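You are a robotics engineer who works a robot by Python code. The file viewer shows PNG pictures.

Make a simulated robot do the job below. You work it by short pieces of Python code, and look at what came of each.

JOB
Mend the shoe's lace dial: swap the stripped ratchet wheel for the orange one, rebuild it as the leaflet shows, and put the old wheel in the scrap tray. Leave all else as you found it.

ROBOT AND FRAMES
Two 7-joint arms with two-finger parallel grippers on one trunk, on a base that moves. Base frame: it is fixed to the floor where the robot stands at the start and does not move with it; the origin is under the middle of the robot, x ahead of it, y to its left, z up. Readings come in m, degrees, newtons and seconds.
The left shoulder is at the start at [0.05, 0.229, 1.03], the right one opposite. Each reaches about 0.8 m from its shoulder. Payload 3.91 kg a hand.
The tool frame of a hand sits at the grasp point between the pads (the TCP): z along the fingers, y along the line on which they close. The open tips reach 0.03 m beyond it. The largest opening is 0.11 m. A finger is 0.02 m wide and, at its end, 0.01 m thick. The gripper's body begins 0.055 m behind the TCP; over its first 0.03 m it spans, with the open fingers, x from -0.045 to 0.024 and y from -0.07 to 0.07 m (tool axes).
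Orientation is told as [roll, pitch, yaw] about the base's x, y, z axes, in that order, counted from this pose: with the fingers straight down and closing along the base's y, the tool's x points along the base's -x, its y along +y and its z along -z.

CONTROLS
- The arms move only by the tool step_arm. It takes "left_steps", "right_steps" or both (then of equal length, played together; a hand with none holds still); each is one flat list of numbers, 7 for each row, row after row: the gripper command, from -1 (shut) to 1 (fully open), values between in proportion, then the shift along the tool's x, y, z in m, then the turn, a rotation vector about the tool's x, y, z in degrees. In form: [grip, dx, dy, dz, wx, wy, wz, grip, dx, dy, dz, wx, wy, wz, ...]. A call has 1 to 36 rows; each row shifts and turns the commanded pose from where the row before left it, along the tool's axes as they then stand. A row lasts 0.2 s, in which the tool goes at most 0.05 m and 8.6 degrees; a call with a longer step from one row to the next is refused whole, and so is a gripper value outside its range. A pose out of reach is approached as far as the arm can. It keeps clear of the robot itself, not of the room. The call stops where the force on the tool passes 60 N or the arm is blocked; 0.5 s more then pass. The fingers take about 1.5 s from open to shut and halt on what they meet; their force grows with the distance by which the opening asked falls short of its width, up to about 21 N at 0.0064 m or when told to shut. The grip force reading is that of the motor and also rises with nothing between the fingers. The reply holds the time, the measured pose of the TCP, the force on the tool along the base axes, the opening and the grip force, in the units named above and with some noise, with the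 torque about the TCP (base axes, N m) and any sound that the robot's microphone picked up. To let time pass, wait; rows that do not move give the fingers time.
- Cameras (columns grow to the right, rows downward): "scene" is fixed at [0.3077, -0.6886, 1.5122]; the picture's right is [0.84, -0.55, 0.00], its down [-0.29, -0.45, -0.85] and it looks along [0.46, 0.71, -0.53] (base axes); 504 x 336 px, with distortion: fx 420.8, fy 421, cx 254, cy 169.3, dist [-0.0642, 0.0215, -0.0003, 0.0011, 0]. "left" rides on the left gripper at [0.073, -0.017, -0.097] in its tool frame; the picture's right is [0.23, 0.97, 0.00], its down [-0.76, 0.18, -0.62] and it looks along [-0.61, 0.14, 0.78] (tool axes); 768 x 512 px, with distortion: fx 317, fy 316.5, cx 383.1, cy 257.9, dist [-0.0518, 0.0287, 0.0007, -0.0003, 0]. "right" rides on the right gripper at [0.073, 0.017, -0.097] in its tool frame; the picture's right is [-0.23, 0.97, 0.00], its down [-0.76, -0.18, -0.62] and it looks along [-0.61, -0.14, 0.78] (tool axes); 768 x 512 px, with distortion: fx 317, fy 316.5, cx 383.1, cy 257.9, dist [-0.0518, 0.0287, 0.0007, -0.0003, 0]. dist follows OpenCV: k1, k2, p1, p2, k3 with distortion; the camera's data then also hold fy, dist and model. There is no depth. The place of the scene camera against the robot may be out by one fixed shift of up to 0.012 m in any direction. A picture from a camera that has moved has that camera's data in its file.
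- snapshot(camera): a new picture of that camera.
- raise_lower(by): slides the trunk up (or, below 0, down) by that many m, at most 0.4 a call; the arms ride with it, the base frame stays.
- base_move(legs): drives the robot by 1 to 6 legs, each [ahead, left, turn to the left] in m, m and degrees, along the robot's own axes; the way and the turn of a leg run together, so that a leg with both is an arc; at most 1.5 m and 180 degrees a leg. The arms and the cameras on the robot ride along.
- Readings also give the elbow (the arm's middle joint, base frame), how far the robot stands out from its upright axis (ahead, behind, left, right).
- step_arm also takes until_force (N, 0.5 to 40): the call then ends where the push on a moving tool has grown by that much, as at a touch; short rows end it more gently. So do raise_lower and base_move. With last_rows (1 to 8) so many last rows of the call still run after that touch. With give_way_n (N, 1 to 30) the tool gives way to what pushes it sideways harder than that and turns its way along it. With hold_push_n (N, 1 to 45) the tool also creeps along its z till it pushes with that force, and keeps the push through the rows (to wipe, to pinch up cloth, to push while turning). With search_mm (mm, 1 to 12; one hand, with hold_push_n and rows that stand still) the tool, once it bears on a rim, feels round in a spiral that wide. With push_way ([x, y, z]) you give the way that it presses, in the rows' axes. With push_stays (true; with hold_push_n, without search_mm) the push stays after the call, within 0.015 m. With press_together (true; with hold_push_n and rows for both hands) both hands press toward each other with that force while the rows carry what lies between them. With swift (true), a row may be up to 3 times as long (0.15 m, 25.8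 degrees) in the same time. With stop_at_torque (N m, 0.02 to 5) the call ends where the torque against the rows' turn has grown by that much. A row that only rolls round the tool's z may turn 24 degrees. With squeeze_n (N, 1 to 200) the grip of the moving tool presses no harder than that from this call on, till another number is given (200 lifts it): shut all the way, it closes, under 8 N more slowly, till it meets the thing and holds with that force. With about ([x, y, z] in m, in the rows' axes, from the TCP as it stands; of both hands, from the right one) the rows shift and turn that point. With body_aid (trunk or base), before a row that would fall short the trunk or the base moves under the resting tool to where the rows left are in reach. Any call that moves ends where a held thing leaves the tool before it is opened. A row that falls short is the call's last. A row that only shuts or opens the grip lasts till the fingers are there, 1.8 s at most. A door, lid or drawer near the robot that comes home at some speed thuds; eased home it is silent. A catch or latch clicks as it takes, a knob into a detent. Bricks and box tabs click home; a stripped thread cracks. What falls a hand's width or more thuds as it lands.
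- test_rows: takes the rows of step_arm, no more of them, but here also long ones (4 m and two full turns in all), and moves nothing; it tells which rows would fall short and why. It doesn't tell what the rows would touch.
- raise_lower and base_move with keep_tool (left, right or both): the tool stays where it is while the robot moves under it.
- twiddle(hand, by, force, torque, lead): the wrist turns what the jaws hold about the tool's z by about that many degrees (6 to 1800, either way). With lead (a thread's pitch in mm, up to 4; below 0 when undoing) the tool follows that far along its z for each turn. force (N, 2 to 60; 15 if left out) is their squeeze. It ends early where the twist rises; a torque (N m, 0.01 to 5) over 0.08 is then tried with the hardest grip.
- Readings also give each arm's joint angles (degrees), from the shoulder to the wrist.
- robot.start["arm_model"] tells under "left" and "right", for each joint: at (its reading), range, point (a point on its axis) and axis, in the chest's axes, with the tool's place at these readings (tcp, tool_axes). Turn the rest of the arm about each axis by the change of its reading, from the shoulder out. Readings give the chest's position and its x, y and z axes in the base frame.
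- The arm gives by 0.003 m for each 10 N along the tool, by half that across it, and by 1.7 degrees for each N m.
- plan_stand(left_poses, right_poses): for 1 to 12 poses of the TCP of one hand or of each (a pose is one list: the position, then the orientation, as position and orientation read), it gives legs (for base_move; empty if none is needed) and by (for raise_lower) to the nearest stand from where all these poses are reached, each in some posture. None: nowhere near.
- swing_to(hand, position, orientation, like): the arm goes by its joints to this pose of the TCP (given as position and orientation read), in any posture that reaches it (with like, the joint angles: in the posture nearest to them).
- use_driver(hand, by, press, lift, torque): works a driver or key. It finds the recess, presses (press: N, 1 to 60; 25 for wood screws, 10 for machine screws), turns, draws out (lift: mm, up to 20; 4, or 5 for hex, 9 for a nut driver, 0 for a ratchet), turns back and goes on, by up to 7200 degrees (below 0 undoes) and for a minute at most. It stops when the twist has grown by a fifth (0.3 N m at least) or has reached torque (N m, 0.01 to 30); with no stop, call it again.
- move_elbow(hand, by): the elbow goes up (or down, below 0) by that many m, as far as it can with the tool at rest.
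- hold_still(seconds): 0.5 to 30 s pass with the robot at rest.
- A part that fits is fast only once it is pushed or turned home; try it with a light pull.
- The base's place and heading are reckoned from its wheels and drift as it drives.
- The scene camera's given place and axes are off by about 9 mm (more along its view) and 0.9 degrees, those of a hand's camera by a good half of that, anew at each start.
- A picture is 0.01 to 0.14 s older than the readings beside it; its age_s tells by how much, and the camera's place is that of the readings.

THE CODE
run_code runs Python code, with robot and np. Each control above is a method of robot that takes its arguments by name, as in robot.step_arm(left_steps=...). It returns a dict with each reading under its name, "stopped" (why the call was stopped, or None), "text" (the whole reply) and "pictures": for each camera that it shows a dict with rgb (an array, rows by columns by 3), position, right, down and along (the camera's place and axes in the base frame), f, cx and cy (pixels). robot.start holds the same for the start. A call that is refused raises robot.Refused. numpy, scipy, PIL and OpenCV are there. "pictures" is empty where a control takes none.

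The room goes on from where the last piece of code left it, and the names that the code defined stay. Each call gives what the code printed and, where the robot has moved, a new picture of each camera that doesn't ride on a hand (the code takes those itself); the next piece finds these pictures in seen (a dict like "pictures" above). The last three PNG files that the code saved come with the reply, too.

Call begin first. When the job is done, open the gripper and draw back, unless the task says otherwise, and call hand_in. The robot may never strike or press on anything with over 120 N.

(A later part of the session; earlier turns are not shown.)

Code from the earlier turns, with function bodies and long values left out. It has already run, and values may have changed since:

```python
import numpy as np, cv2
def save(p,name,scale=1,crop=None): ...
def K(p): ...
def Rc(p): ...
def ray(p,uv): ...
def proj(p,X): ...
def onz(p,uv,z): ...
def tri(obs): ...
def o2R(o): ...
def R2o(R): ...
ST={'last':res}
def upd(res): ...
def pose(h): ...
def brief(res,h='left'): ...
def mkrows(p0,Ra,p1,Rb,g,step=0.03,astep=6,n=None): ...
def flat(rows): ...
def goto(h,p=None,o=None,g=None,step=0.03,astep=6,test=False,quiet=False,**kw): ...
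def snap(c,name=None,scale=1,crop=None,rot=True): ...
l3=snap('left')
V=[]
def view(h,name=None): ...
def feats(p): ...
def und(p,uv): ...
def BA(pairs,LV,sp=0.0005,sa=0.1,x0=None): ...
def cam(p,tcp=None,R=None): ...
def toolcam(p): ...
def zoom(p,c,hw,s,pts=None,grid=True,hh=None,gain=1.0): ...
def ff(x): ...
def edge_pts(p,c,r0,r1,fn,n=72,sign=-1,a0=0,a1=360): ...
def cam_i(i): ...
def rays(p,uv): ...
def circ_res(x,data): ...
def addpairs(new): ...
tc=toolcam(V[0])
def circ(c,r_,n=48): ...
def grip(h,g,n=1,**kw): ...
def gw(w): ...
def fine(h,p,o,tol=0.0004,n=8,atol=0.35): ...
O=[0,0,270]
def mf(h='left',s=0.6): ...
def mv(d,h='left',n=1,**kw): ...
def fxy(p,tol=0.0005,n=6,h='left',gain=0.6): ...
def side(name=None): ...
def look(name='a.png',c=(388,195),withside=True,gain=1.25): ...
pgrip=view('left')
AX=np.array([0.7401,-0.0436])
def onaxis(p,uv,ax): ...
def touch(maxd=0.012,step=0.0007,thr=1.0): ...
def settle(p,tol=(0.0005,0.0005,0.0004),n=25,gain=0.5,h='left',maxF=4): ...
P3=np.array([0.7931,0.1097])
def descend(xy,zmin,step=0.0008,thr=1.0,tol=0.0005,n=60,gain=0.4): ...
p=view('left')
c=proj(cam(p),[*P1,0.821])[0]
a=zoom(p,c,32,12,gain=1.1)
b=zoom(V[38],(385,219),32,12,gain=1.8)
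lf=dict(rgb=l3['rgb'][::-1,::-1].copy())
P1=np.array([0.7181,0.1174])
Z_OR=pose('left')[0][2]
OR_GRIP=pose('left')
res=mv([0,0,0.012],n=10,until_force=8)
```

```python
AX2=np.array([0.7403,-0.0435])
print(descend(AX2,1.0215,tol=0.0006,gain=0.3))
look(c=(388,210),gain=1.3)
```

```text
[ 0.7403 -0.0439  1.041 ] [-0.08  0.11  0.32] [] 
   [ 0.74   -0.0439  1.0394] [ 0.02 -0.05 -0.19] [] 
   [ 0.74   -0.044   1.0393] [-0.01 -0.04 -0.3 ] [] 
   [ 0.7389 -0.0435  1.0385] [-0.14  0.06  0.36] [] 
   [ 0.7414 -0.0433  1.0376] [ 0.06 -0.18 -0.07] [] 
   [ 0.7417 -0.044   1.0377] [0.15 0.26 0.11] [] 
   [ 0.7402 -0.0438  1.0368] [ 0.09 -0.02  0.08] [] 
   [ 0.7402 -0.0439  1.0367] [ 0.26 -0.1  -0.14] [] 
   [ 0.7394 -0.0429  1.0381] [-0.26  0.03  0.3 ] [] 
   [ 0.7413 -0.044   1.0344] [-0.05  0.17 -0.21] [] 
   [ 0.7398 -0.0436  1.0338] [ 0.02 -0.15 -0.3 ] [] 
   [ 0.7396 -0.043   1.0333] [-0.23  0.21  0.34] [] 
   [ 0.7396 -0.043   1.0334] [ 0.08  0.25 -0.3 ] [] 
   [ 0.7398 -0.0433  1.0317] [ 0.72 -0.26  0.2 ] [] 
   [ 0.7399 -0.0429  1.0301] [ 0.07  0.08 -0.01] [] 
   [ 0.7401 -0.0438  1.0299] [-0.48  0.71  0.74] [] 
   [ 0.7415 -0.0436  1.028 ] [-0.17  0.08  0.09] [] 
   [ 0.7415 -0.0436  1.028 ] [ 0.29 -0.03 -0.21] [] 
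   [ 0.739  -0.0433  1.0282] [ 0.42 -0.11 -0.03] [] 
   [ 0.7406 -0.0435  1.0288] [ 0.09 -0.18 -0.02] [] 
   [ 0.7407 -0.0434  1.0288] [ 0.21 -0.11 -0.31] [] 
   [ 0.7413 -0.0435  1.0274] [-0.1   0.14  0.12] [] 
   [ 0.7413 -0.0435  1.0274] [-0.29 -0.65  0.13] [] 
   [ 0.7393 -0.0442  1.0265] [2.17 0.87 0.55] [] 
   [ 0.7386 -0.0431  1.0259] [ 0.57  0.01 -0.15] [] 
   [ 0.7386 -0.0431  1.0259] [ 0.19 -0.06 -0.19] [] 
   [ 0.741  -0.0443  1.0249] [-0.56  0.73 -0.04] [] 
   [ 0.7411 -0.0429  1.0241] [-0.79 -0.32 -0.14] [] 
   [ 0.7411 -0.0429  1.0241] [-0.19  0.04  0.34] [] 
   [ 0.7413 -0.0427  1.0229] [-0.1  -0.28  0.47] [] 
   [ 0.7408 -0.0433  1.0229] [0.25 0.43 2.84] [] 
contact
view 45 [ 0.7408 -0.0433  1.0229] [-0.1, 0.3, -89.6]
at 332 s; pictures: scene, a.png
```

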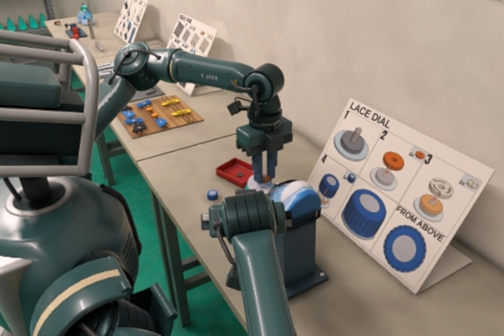

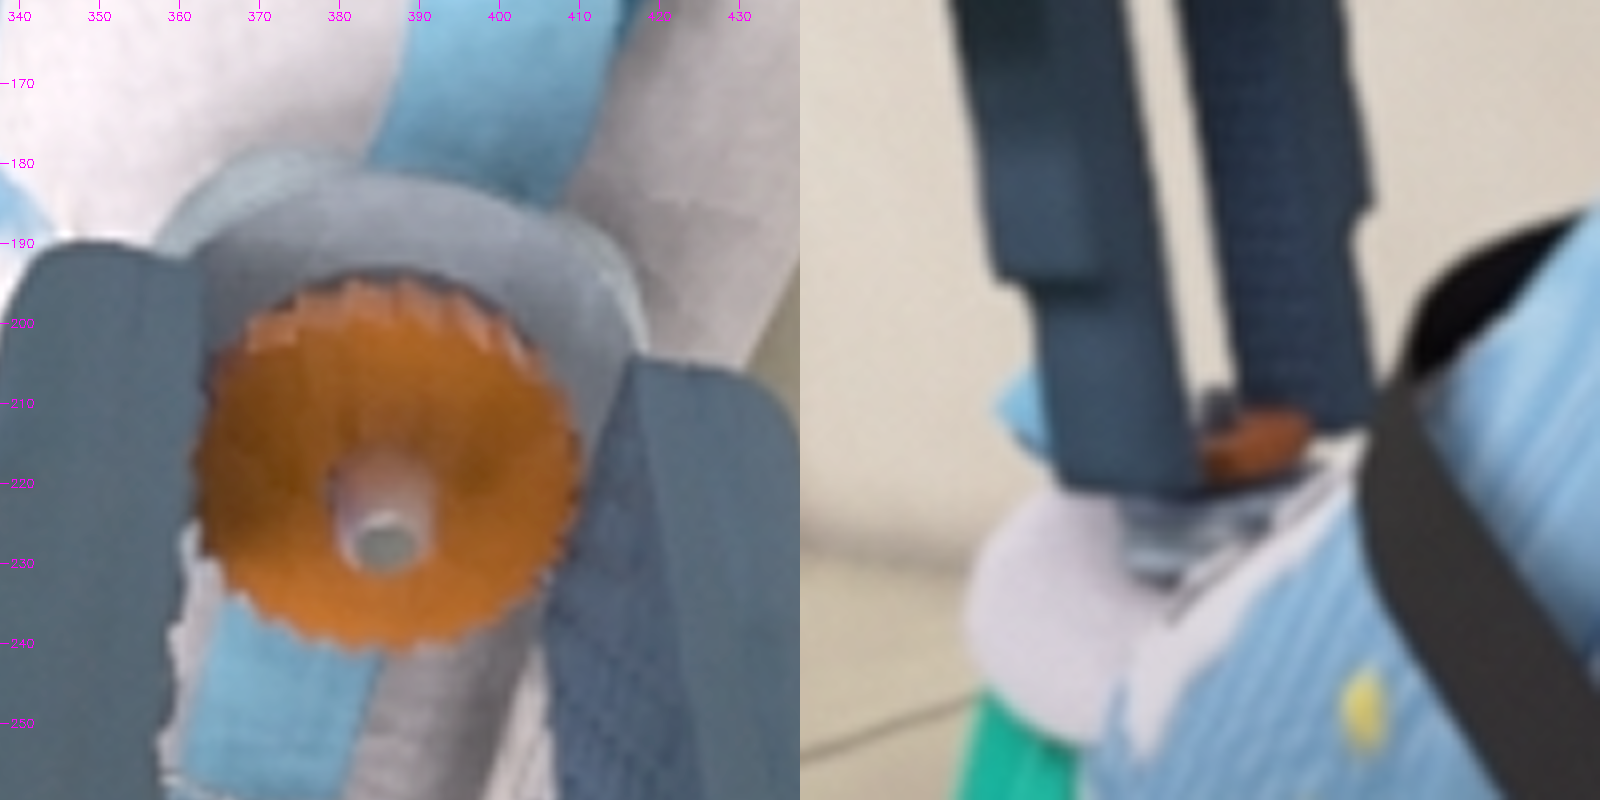

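```python
mv([0,0,0.0005])
grip('left',gw(0.033))
mv([0,0,0.018],n=6); look('b.png',c=(388,200),gain=1.2)
mv([0,0,0.04],n=3)
goto('left',[0.785,0.125,1.08],O,quiet=True)
goto('left',[0.793,0.12,0.90],O,quiet=True,step=0.02)
goto('left',[*P3,0.855],O,step=0.005,until_force=4)
settle([*P3,0.8463],gain=0.4)
look(c=(388,210),withside=False)
```

```text
t 333.2 stop None | p [0.7403, -0.0432, 1.0212] o [-0.1, 0.3, -89.7] F [-0.4, -0.4, 0.0] M [-0.02, 0.03, -0.04] w 0.0331 gf 0.0
   >> left joints allow a turn about the tool's z of: [330.0, -40.0]
view 46 [ 0.7394 -0.0444  1.0409] [-0.1, 0.3, -89.7]
t 342.9 stop None | p [0.7934, 0.1104, 0.855] o [0.0, 0.1, -90.0] F [0.3, 0.0, 0.5] M [0.0, -0.02, 0.0] w 0.0331 gf 0.1
   >> left joints allow a turn about the tool's z of: [310.0, -40.0]
settle 24 pos [0.7936 0.1095 0.8457] err [ 0.5 -0.2 -0.6] [0.0, 0.0, -90.0]
view 47 [0.7937 0.1095 0.8459] [0.0, 0.0, -90.0]
at 355 s; pictures: scene, b.png, a.png
```

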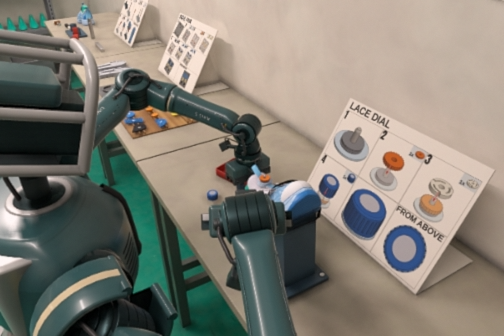

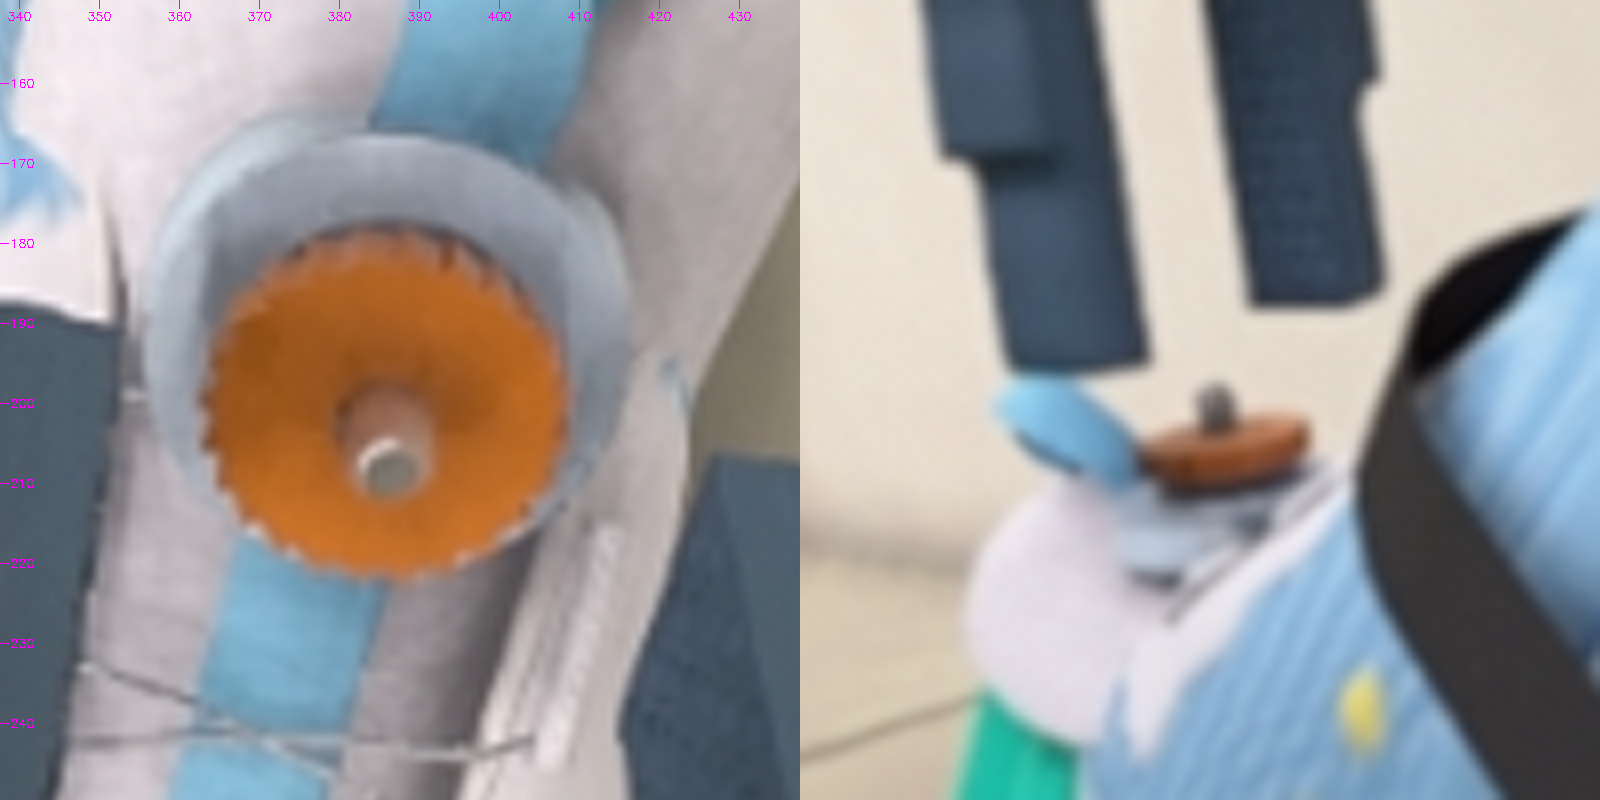

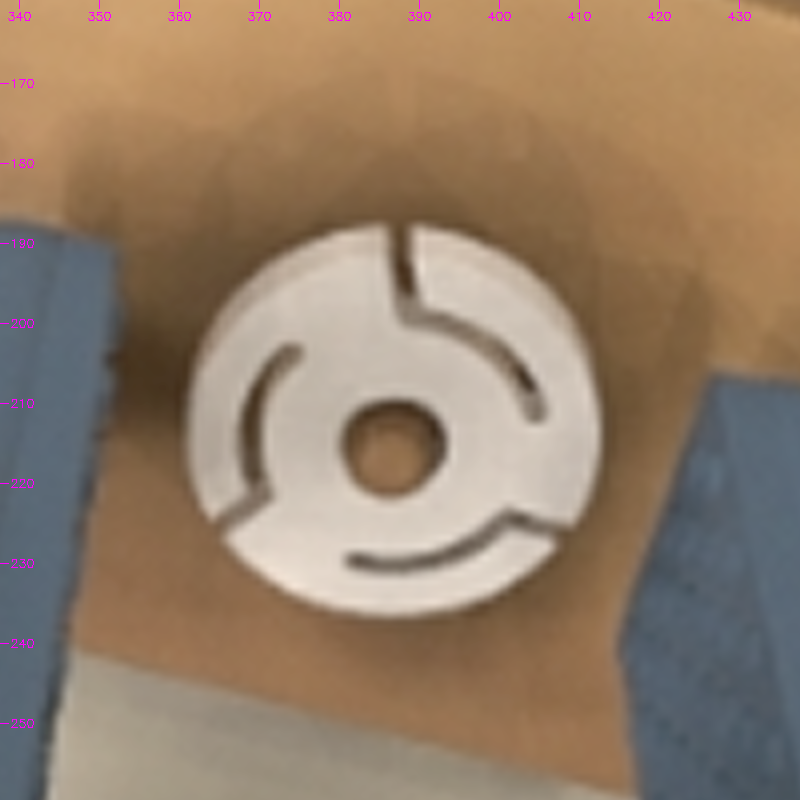

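```python
def tool_pt(uv,zt):
    o,d=ray(tc,uv); return o+d*(zt-o[2])/d[2]
print('first grip',tool_pt((385.2,218),0.0254),'old',tool_pt((385.2,220),0.0255),'orange',tool_pt((385.2,220.7),0.0251),'now',tool_pt((386.8,215.2),0.0246))
settle([0.7940,0.1110,0.8463],gain=0.4,tol=(0.0007,0.0006,0.0004))
look(c=(388,210),withside=False)
```

```text
first grip [ 0.0005 -0.      0.0254] old [-0.0006  0.0003  0.0255] orange [-0.0008  0.0003  0.0251] now [0.0026 0.0003 0.0246]
settle 16 pos [0.7942 0.1113 0.8465] err [0.2 0.3 0.2] [0.0, 0.0, -90.0]
view 48 [0.7942 0.1113 0.8465] [0.0, 0.0, -90.0]
at 364 s; pictures: scene, a.png
```

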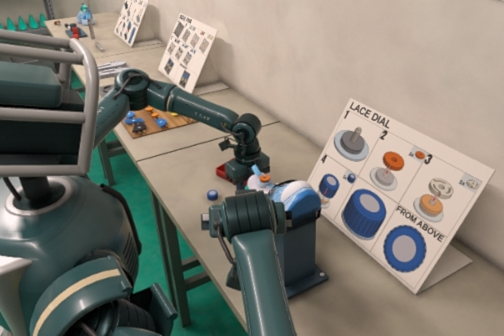

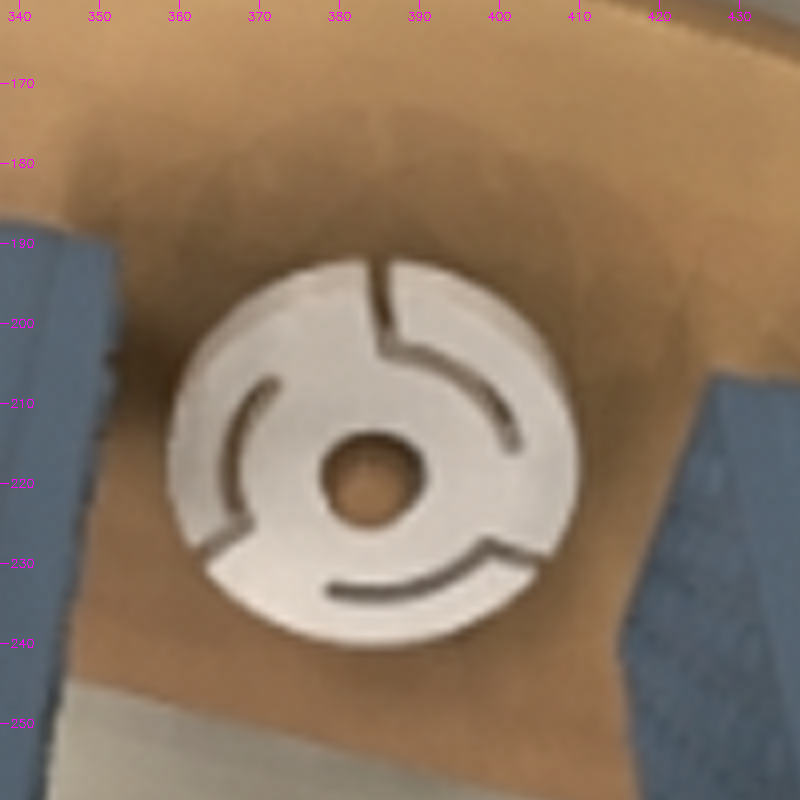

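```python
grip('left',-1,squeeze_n=13); print(mf()); D2=pose('left'); print(D2[0],ST['last']['left_grip_width'])
res=mv([0,0,0.012],n=10,until_force=8); brief(res)
look('b.png',c=(388,210),withside=False)
goto('left',[0.79,0.128,0.92],O,quiet=True,step=0.015)
goto('left',[0.78,0.125,1.08],O,quiet=True,step=0.02)
goto('left',[*AX,1.07],O,quiet=True,step=0.02)
goto('left',[*AX,1.043],O,step=0.005,until_force=3)
settle([*AX,1.040],tol=(0.0006,0.0006,0.001),gain=0.4)
look(c=(388,210),gain=1.1)
```

```text
t 364.7 stop None | p [0.7942, 0.1112, 0.8466] o [0.0, 0.0, -90.0] F [-1.2, -0.4, -0.3] M [0.01, -0.01, 0.01] w 0.0223 gf 12.5
   >> left joints allow a turn about the tool's z of: [310.0, -40.0]
[ 0.05 -0.02 -0.11]
[0.7942 0.1112 0.8466] 0.0223
t 367.6 stop None | p [0.7944, 0.1117, 0.8579] o [0.0, 0.0, -90.0] F [-0.4, -0.3, -0.5] M [0.0, 0.01, 0.0] w 0.0223 gf 12.3
   >> left joints allow a turn about the tool's z of: [310.0, -40.0]
view 49 [0.7944 0.1117 0.8579] [0.0, 0.0, -90.0]
t 375.2 stop None | p [0.7395, -0.0439, 1.043] o [0.0, 0.0, -90.0] F [0.5, -0.2, -0.4] M [0.02, -0.01, 0.0] w 0.0223 gf 12.0
   >> left joints allow a turn about the tool's z of: [330.0, -40.0]
settle 2 pos [ 0.7405 -0.0433  1.0409] err [0.4 0.3 0.9] [0.0, 0.0, -90.0]
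view 50 [ 0.7405 -0.0434  1.0409] [0.0, 0.0, -90.0]
at 378 s; pictures: scene, b.png, a.png
```

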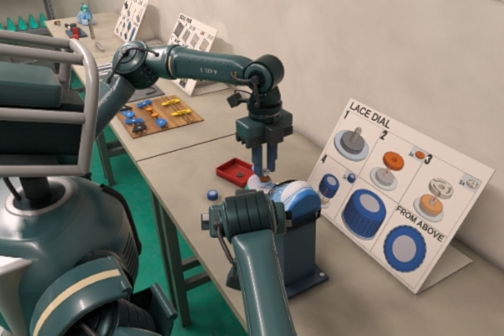

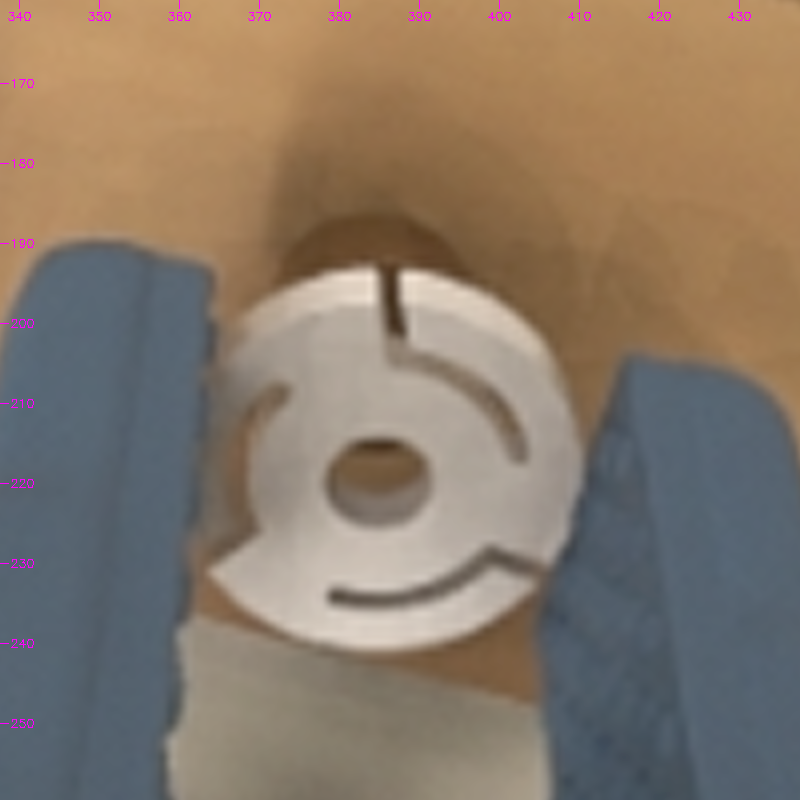

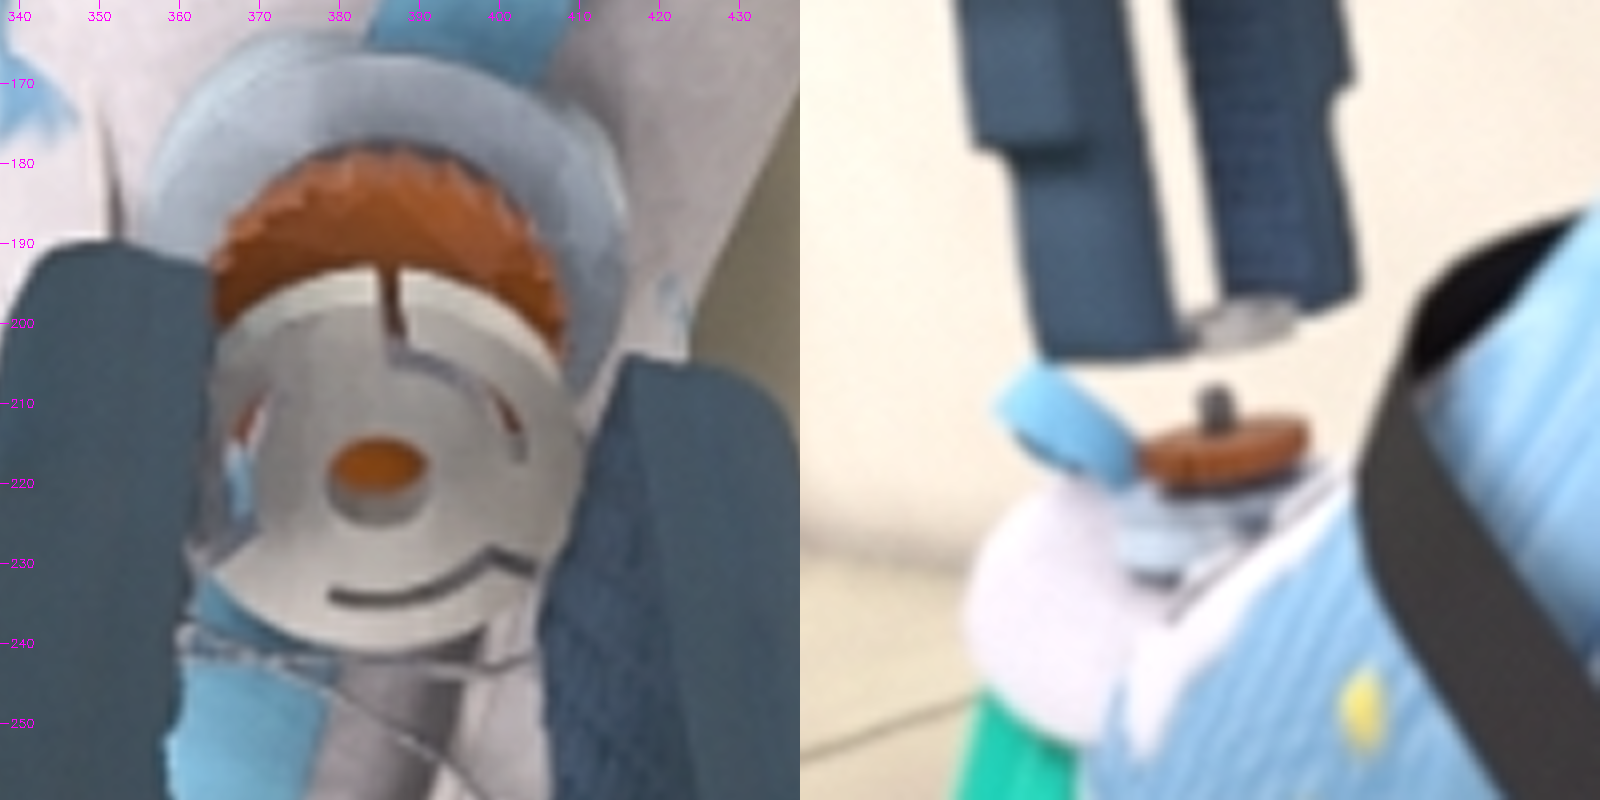

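```python
print(descend([0.7403,-0.0432],1.026,tol=0.0006,gain=0.3))
look(c=(388,210),gain=1.1)
```

```text
[ 0.7402 -0.0432  1.0385] [ 0.01 -0.08  0.18] [] 
   [ 0.7404 -0.0431  1.0391] [ 0.01 -0.08 -0.28] [] 
   [ 0.7404 -0.0431  1.0391] [-0.23 -0.35 -0.03] [] 
   [ 0.7399 -0.0441  1.0377] [ 0.   -0.46 -0.15] [] 
   [ 0.7407 -0.0435  1.0349] [-0.23 -0.08  0.03] [] 
   [ 0.7408 -0.0432  1.0349] [ 0.04 -0.23  0.04] [] 
   [ 0.7408 -0.0432  1.0349] [-0.26  0.07 -0.04] [] 
   [ 0.7401 -0.0432  1.0339] [-0.1   0.15 -0.45] [] 
   [ 0.7404 -0.0431  1.0338] [0.23 0.79 0.53] [] 
   [ 0.7411 -0.0437  1.0341] [-0.32  0.29  0.01] [] 
   [ 0.7411 -0.0437  1.0342] [-0.1   0.12 -0.01] [] 
   [ 0.7408 -0.0442  1.0311] [-0.01 -0.19  0.06] [] 
   [ 0.7404 -0.0437  1.031 ] [ 1.03 -0.17 -0.14] [] 
   [ 0.7392 -0.0413  1.0301] [ 2.75 -1.09  0.92] [] 
   [ 0.7394 -0.0413  1.0301] [ 0.98 -0.35 -0.29] [] 
   [ 0.741  -0.0434  1.0298] [0.   1.94 0.74] [] 
   [ 0.7398 -0.0432  1.0286] [1.41 2.65 0.85] [] 
contact
view 51 [ 0.7398 -0.0432  1.0286] [-0.1, 0.2, -89.9]
at 396 s; pictures: scene, a.png
```

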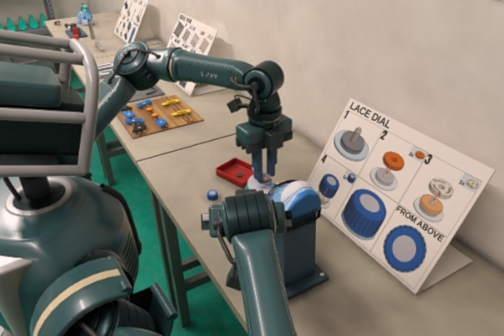

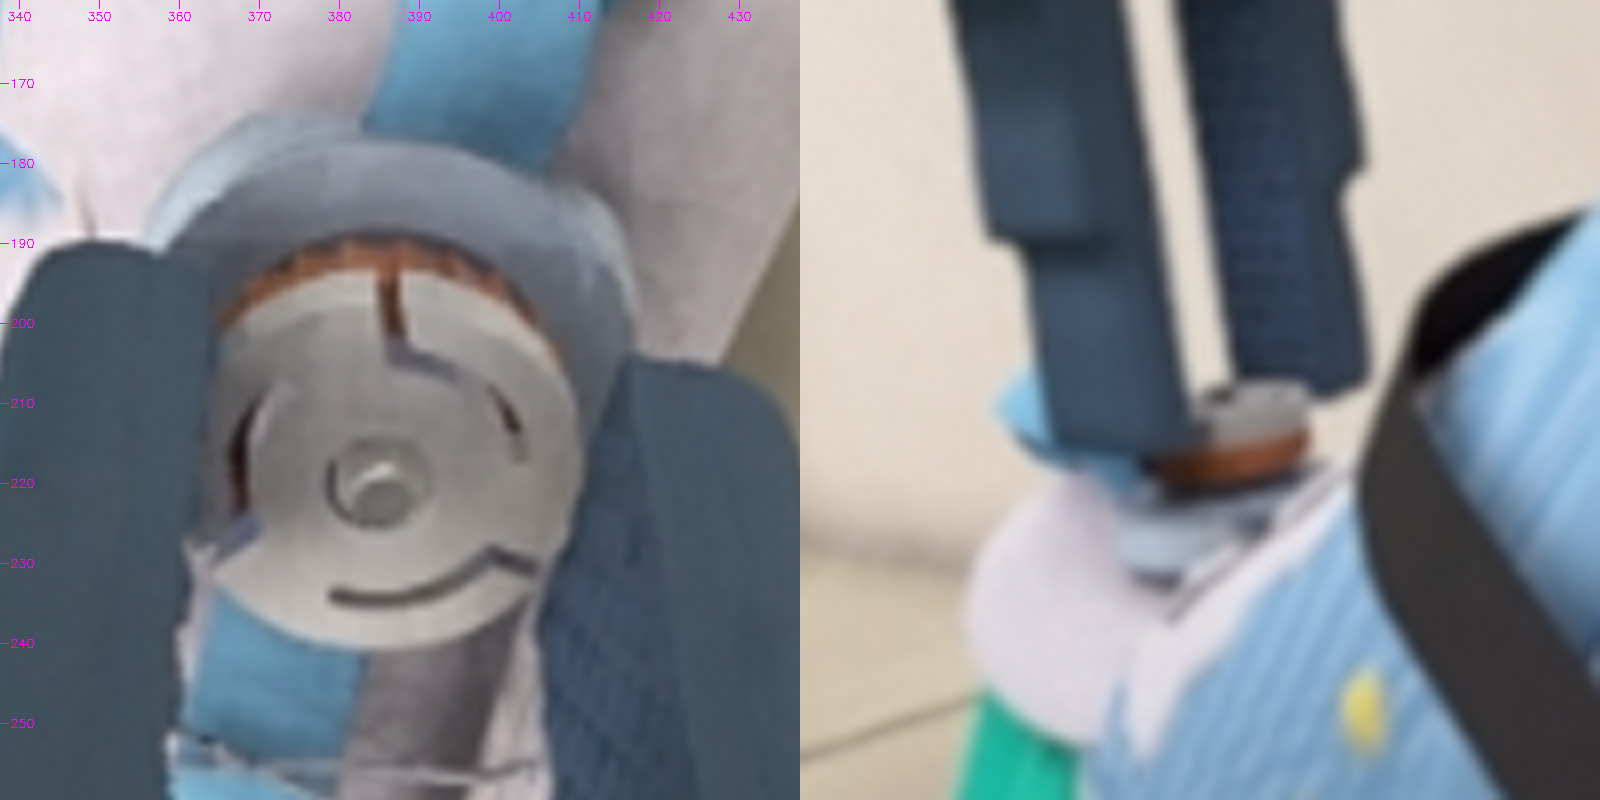

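```python
mv([0.0004,0.0008,0]); print(mf(),pose('left')[0])
grip('left',gw(0.033))
mv([0,0,0.008],n=4); look('b.png',c=(388,205),gain=1.1)
grip('left',gw(0.012))
print(descend(AX,1.029,tol=0.001,gain=0.3,thr=1.5))
mv([0,0,0.012],n=4); grip('left',gw(0.044))
look(c=(388,200),gain=1.1)
```

```text
[-0.02  0.72 -0.18] [ 0.7399 -0.0431  1.0287]
t 397.1 stop None | p [0.7413, -0.0435, 1.0286] o [-0.2, 0.1, -89.9] F [0.2, -0.3, -0.1] M [0.0, 0.0, 0.01] w 0.0325 gf 0.1
   >> left joints allow a turn about the tool's z of: [330.0, -40.0]
view 52 [ 0.7401 -0.043   1.0366] [-0.2, 0.1, -89.9]
t 399.7 stop None | p [0.7401, -0.043, 1.0366] o [-0.2, 0.1, -89.9] F [-0.1, -0.5, 0.6] M [-0.02, -0.01, -0.02] w 0.0123 gf 0.0
   >> left joints allow a turn about the tool's z of: [330.0, -40.0]
   [ 0.7401 -0.043   1.0366] [-0.25  0.22 -0.04] [] 
   [ 0.7408 -0.0436  1.0358] [-0.1  -0.01  0.11] [] 
   [ 0.7408 -0.0436  1.0358] [-0.41  0.17 -0.01] [] 
   [ 0.7396 -0.0443  1.0334] [0.21 0.1  0.32] [] 
   [ 0.7399 -0.0426  1.033 ] [ 0.19 -0.04  0.05] [] 
   [ 0.7398 -0.0431  1.0321] [ 0.14 -0.36 -0.18] [] 
   [ 0.7389 -0.043   1.0317] [ 0.29 -0.61  2.02] [] 
contact
t 408.9 stop None | p [0.7396, -0.0436, 1.0442] o [-0.1, 0.1, -90.0] F [0.3, 0.2, -0.2] M [0.02, 0.04, 0.05] w 0.0442 gf 0.1
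   >> left joints allow a turn about the tool's z of: [330.0, -40.0]
view 53 [ 0.7396 -0.0436  1.0441] [-0.1, 0.1, -90.0]
at 409 s; pictures: scene, b.png, a.png
```

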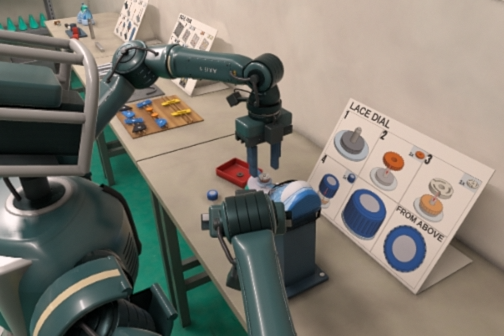

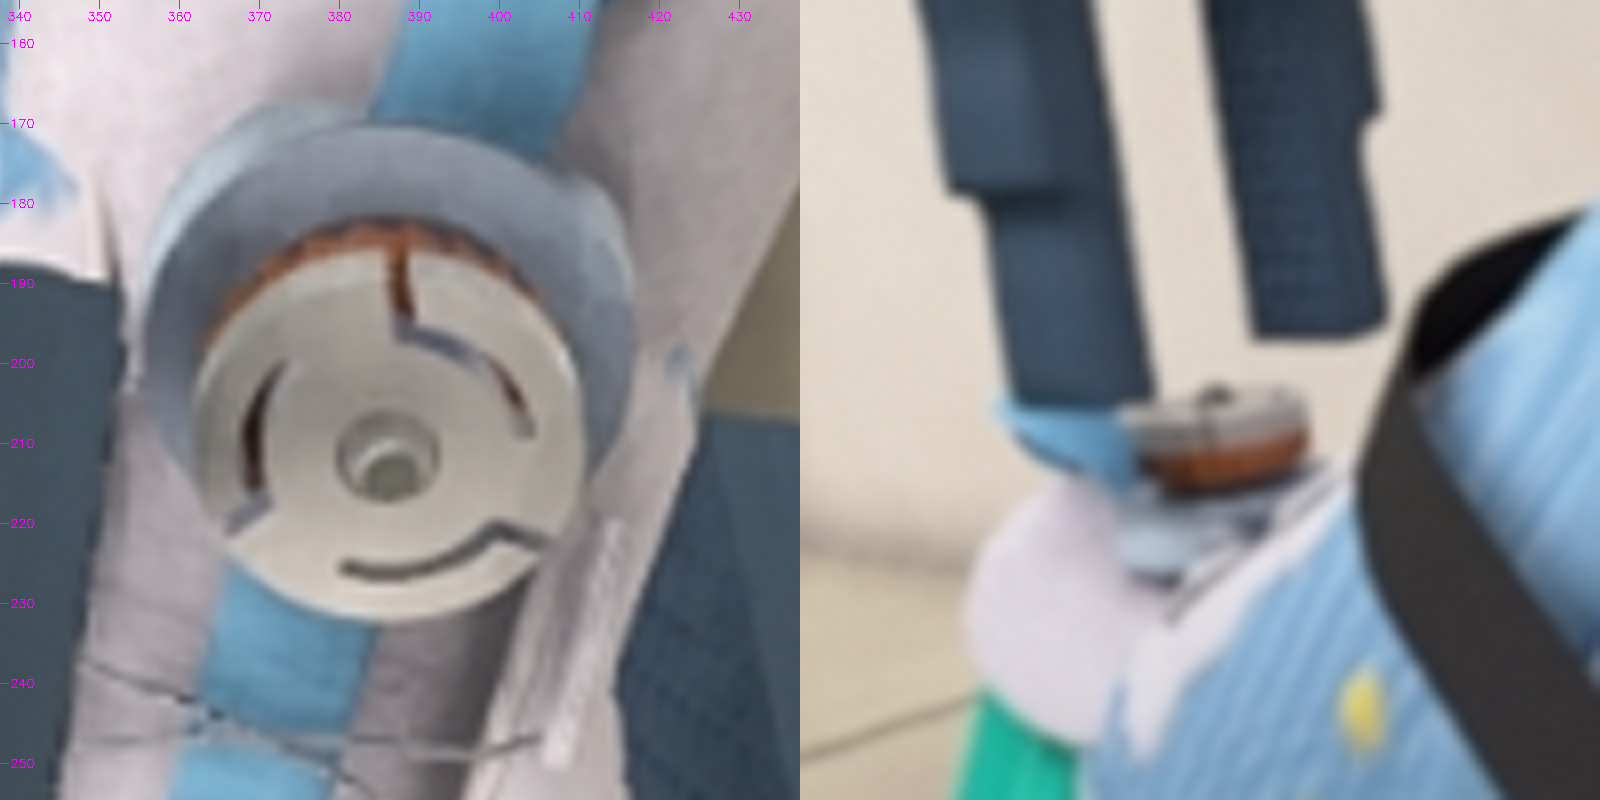

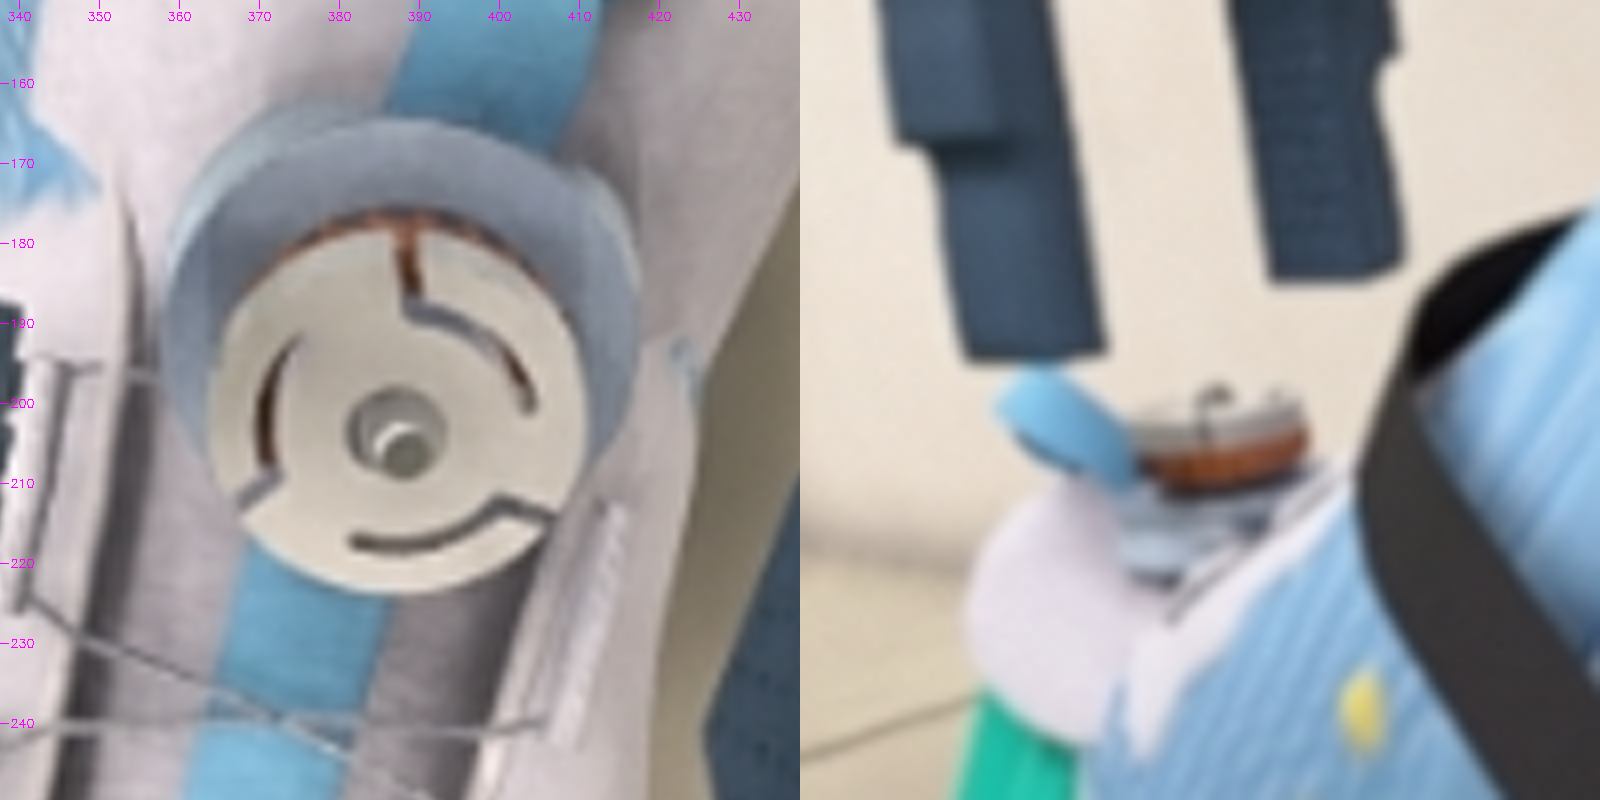

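```python
mv([0,0,0.04],n=3)
goto('left',[0.7318,0.2008,1.08],O,quiet=True)
goto('left',[0.7318,0.2008,0.86],O,quiet=True,step=0.02)
def greyfit(p,c):
    e=edge_pts(p,c,12,26,lambda a:a[...,2]-a[...,0],sign=1)
    (cx,cy),(a,b),an=cv2.fitEllipse(e.astype(np.float32)); return np.array([cx,cy]),(a,b)
print('orig grip',greyfit(pgrip,(385.7,230.5)),greyfit(V[23],(385.7,230.5)))
goto('left',[0.7318,0.2008,0.8365],O,step=0.004,until_force=3)
settle([0.7318,0.2008,0.8335],gain=0.4,tol=(0.0007,0.0006,0.0006))
p=look(c=(388,215),withside=False); print(greyfit(p,(385.7,230.5)))
```

```text
orig grip (array([385.4924, 230.7623]), (34.22439193725586, 40.99790954589844)) (array([385.4778, 230.7193]), (34.24079895019531, 41.019569396972656))
t 417.1 stop None | p [0.7311, 0.2001, 0.8356] o [0.2, -0.2, -90.1] F [0.7, -0.2, 0.9] M [-0.01, 0.0, -0.01] w 0.0442 gf 0.0
   >> left joints allow a turn about the tool's z of: [310.0, -30.0]
settle 5 pos [0.7319 0.2011 0.8342] err [0.1 0.3 0.7] [0.2, -0.2, -90.1]
view 54 [0.732  0.2011 0.8342] [0.2, -0.2, -90.1]
(array([384.6889, 230.0067]), (33.91373825073242, 41.01114273071289))
at 421 s; pictures: scene, a.png
```

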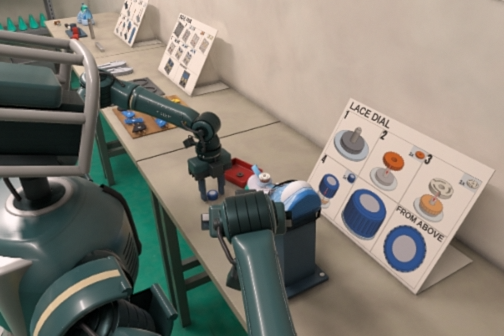

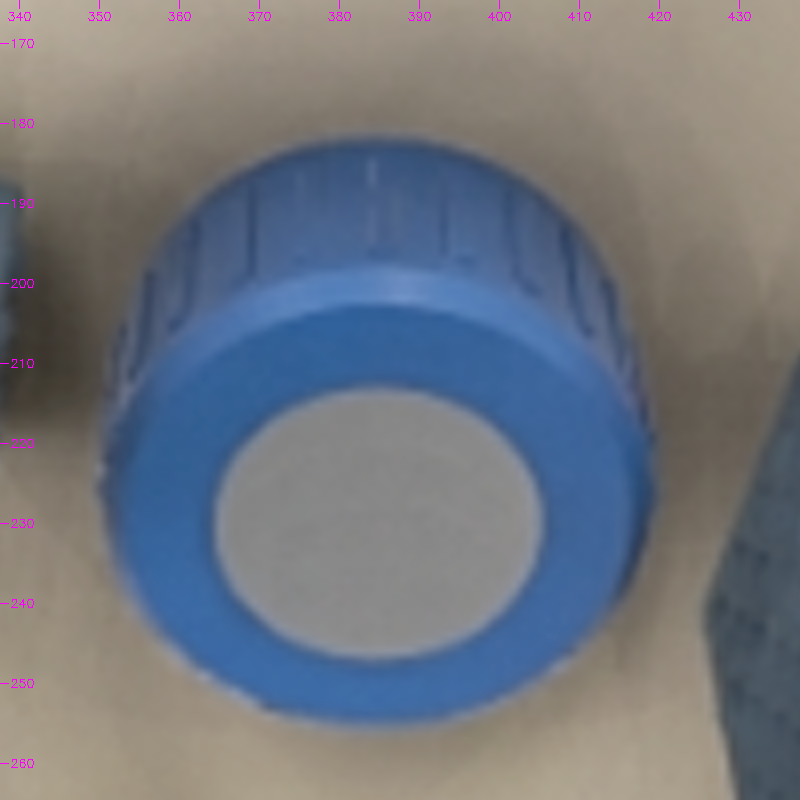

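```python
grip('left',-1,squeeze_n=200); print(mf()); C2=pose('left'); print(C2[0],ST['last']['left_grip_width'])
mv([0,0,0.03],n=6)
goto('left',[0.7318,0.19,1.085],O,quiet=True,step=0.025)
goto('left',[*AX,1.075],O,quiet=True,step=0.02)
goto('left',[*AX,1.045],O,step=0.005,until_force=3)
settle([0.7400,-0.0435,1.042],tol=(0.0005,0.0005,0.001),gain=0.4)
p=look(c=(388,210),gain=1.1); print(greyfit(p,(385.7,230.5)))
```

```text
t 421.3 stop None | p [0.7319, 0.2011, 0.8342] o [0.2, -0.2, -90.1] F [0.6, 1.2, -0.2] M [0.0, 0.0, 0.02] w 0.0302 gf 21.5
   >> left joints allow a turn about the tool's z of: [310.0, -30.0]
[ 0.12 -0.09 -0.17]
[0.7319 0.2011 0.8342] 0.0302
t 430.3 stop None | p [0.7414, -0.0429, 1.0453] o [0.0, 0.0, -90.0] F [-0.1, -0.7, 0.5] M [0.02, -0.02, 0.0] w 0.0302 gf 20.8
   >> left joints allow a turn about the tool's z of: [330.0, -40.0]
settle 21 pos [ 0.7403 -0.0436  1.0425] err [ 0.3 -0.1  0.5] [0.0, 0.0, -90.0]
view 55 [ 0.7403 -0.0436  1.0425] [0.0, 0.0, -90.0]
(array([385.607 , 230.1867]), (34.09572982788086, 41.05881118774414))
at 442 s; pictures: scene, a.png
```

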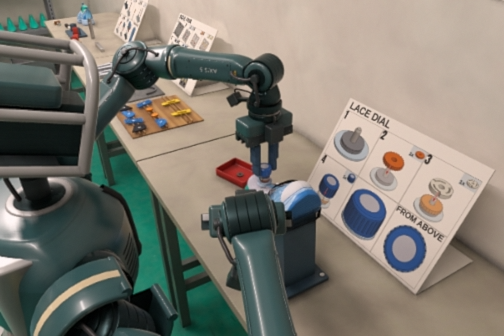

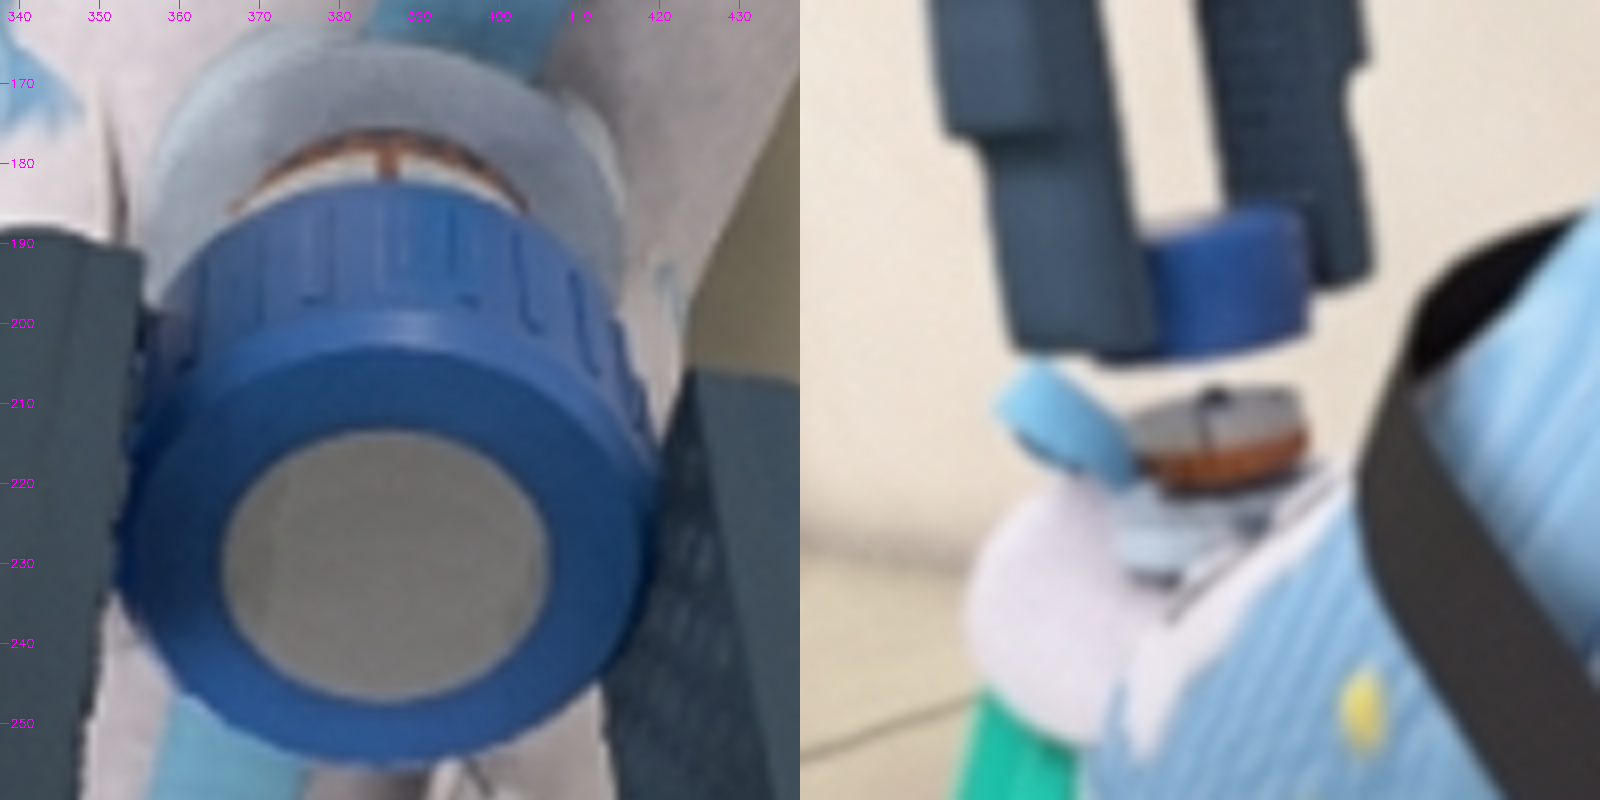

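```python
print(descend([0.7401,-0.0436],1.022,tol=0.0006,gain=0.3,thr=1.5))
p=look(c=(388,210),gain=1.1); print(greyfit(p,(385.7,230.5)))
```

```text
[ 0.74   -0.0424  1.0423] [-0.29 -0.02  0.17] [] 
   [ 0.7405 -0.0449  1.0402] [-0.08  0.13 -0.1 ] [] 
   [ 0.7401 -0.0436  1.0393] [ 0.13 -0.19  0.2 ] [] 
   [ 0.74   -0.0436  1.0393] [ 0.17  0.15 -0.15] [] 
   [ 0.7402 -0.0435  1.0394] [ 0.34  0.03 -0.05] [] 
   [ 0.739  -0.0436  1.0381] [-0.11  0.    0.04] [] 
   [ 0.7404 -0.0447  1.0379] [ 0.09 -0.1  -0.21] [] 
   [ 0.7399 -0.0436  1.0367] [-0.01  0.13 -0.19] [] 
   [ 0.7399 -0.0435  1.0366] [ 0.19 -0.08 -0.07] [] 
   [ 0.7399 -0.0435  1.0366] [-0.07 -0.28  0.13] [] 
   [ 0.7399 -0.044   1.0357] [0.07 0.14 0.16] [] 
   [ 0.7403 -0.044   1.0341] [0.01 0.16 0.06] [] 
   [ 0.7398 -0.0449  1.0332] [-0.31  0.06 -0.08] [] 
   [ 0.7398 -0.0449  1.0333] [-0.15  0.08  0.02] [] 
   [ 0.7403 -0.0426  1.0342] [ 0.09 -0.03 -0.1 ] [] 
   [ 0.7398 -0.0437  1.0321] [ 0.2   0.07 -0.21] [] 
   [ 0.7399 -0.0437  1.0321] [-0.29  0.34 -0.14] [] 
   [ 0.7405 -0.0432  1.031 ] [-0.17  0.36 -0.23] [] 
   [ 0.7412 -0.0421  1.0293] [ 0.33 -0.05  0.4 ] [] 
   [ 0.7392 -0.0431  1.0302] [0.01 0.1  0.12] [] 
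   [ 0.7389 -0.0444  1.029 ] [-0.21 -0.54 -0.09] [] 
   [ 0.7397 -0.0445  1.0289] [ 0.1  -0.19  0.08] [] 
   [ 0.7403 -0.0436  1.0288] [ 0.15 -0.06 -0.1 ] [] 
   [ 0.7399 -0.0432  1.0272] [-0.11 -0.01 -0.1 ] [] 
   [ 0.7407 -0.0426  1.0248] [ 0.04  0.33 -0.06] [] 
   [ 0.7402 -0.0424  1.0248] [-0.05 -0.16  0.08] [] 
   [ 0.7402 -0.0424  1.0249] [ 0.22  0.28 -0.12] [] 
   [ 0.7414 -0.0446  1.0246] [-0.18 -0.04  0.1 ] [] 
   [ 0.7404 -0.0446  1.0233] [-0.15 -0.03 -0.02] [] 
   [ 0.7404 -0.0447  1.0232] [ 0.2   0.12 -0.09] [] 
   [ 0.7404 -0.0444  1.0231] [-0.59 -1.22  3.89] [] 
contact
view 56 [ 0.7405 -0.0444  1.0231] [0.1, -0.1, -90.1]
(array([385.6255, 230.1888]), (34.02338409423828, 41.026695251464844))
at 474 s; pictures: scene, a.png
```

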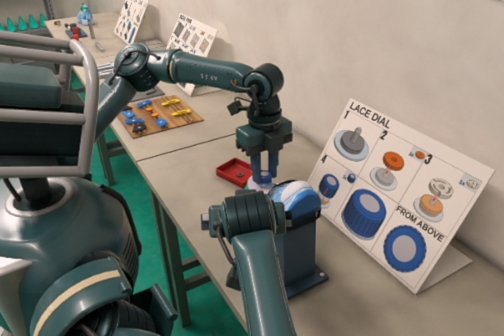

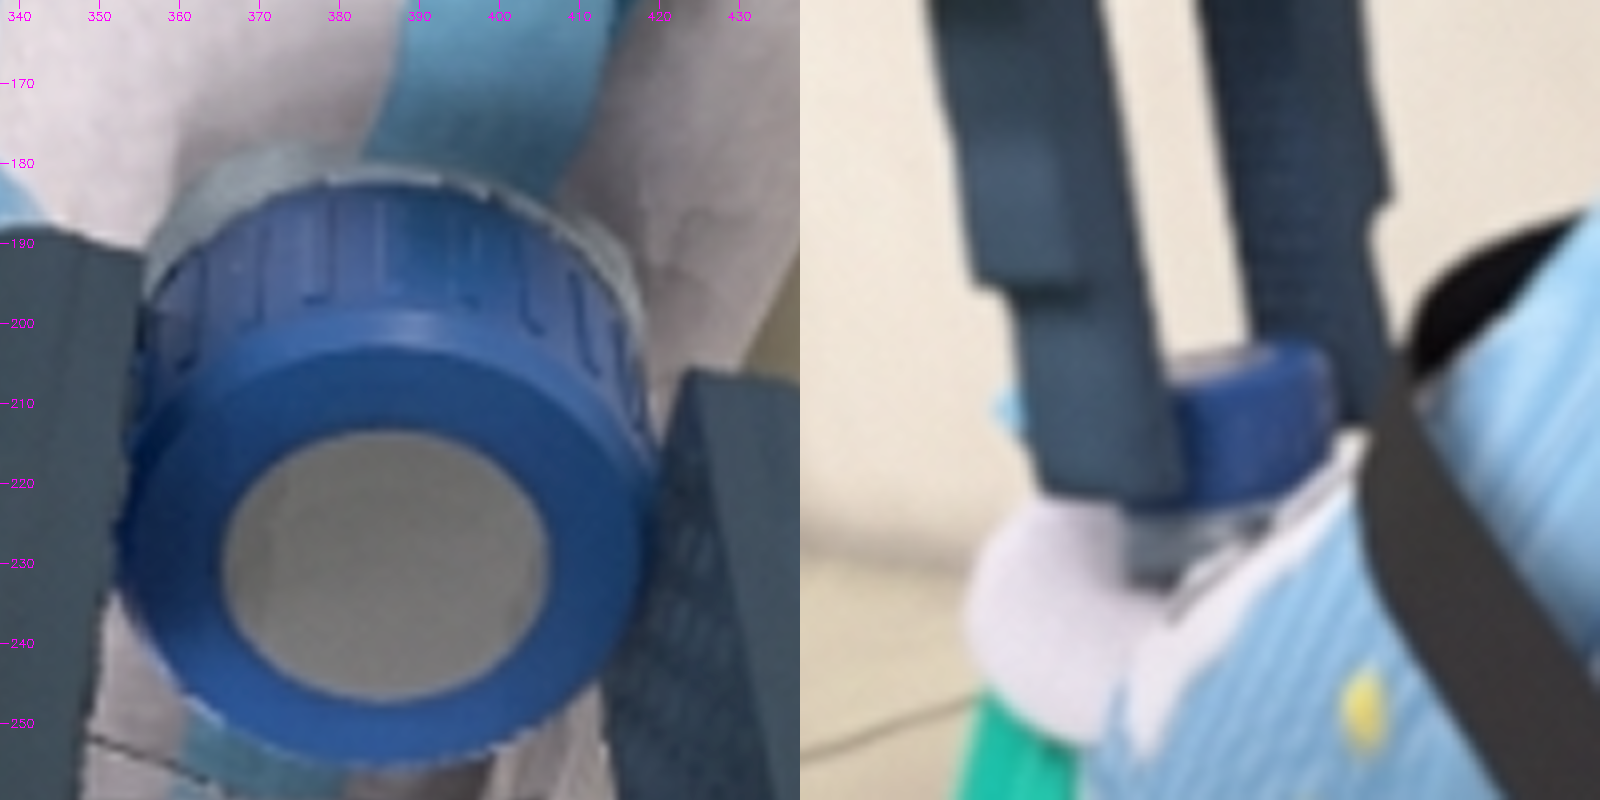

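```python
def heard(r_): return [x for x in r_['text'].split('\n') if 'heard' in x]
for k in range(8):
    r_=mv([0,0.0001,-0.0007]); F=mf(); hh=heard(r_)+heard(ST['last'])
    print(pose('left')[0],F,hh,r_['stopped'])
    if hh or F[2]>14: break
p=look(c=(388,210),gain=1.1); print(greyfit(p,(385.7,230.5)))
```

```text
[ 0.7405 -0.0443  1.0231] [-0.47 -0.78  3.74] [] None
[ 0.7406 -0.0442  1.0231] [-1.03 -1.43  5.77] [] None
[ 0.7406 -0.0442  1.0231] [-0.12  0.07  5.48] [] None
[ 0.7404 -0.0441  1.0231] [ 1.72 -0.85  7.25] [] None
[ 0.7405 -0.0442  1.0231] [-0.53 -1.43  9.46] ['heard: snap'] None
view 57 [ 0.7405 -0.0442  1.0231] [0.3, -0.2, -90.0]
(array([385.5998, 230.2075]), (34.04441833496094, 41.080726623535156))
at 479 s; pictures: scene, a.png
```

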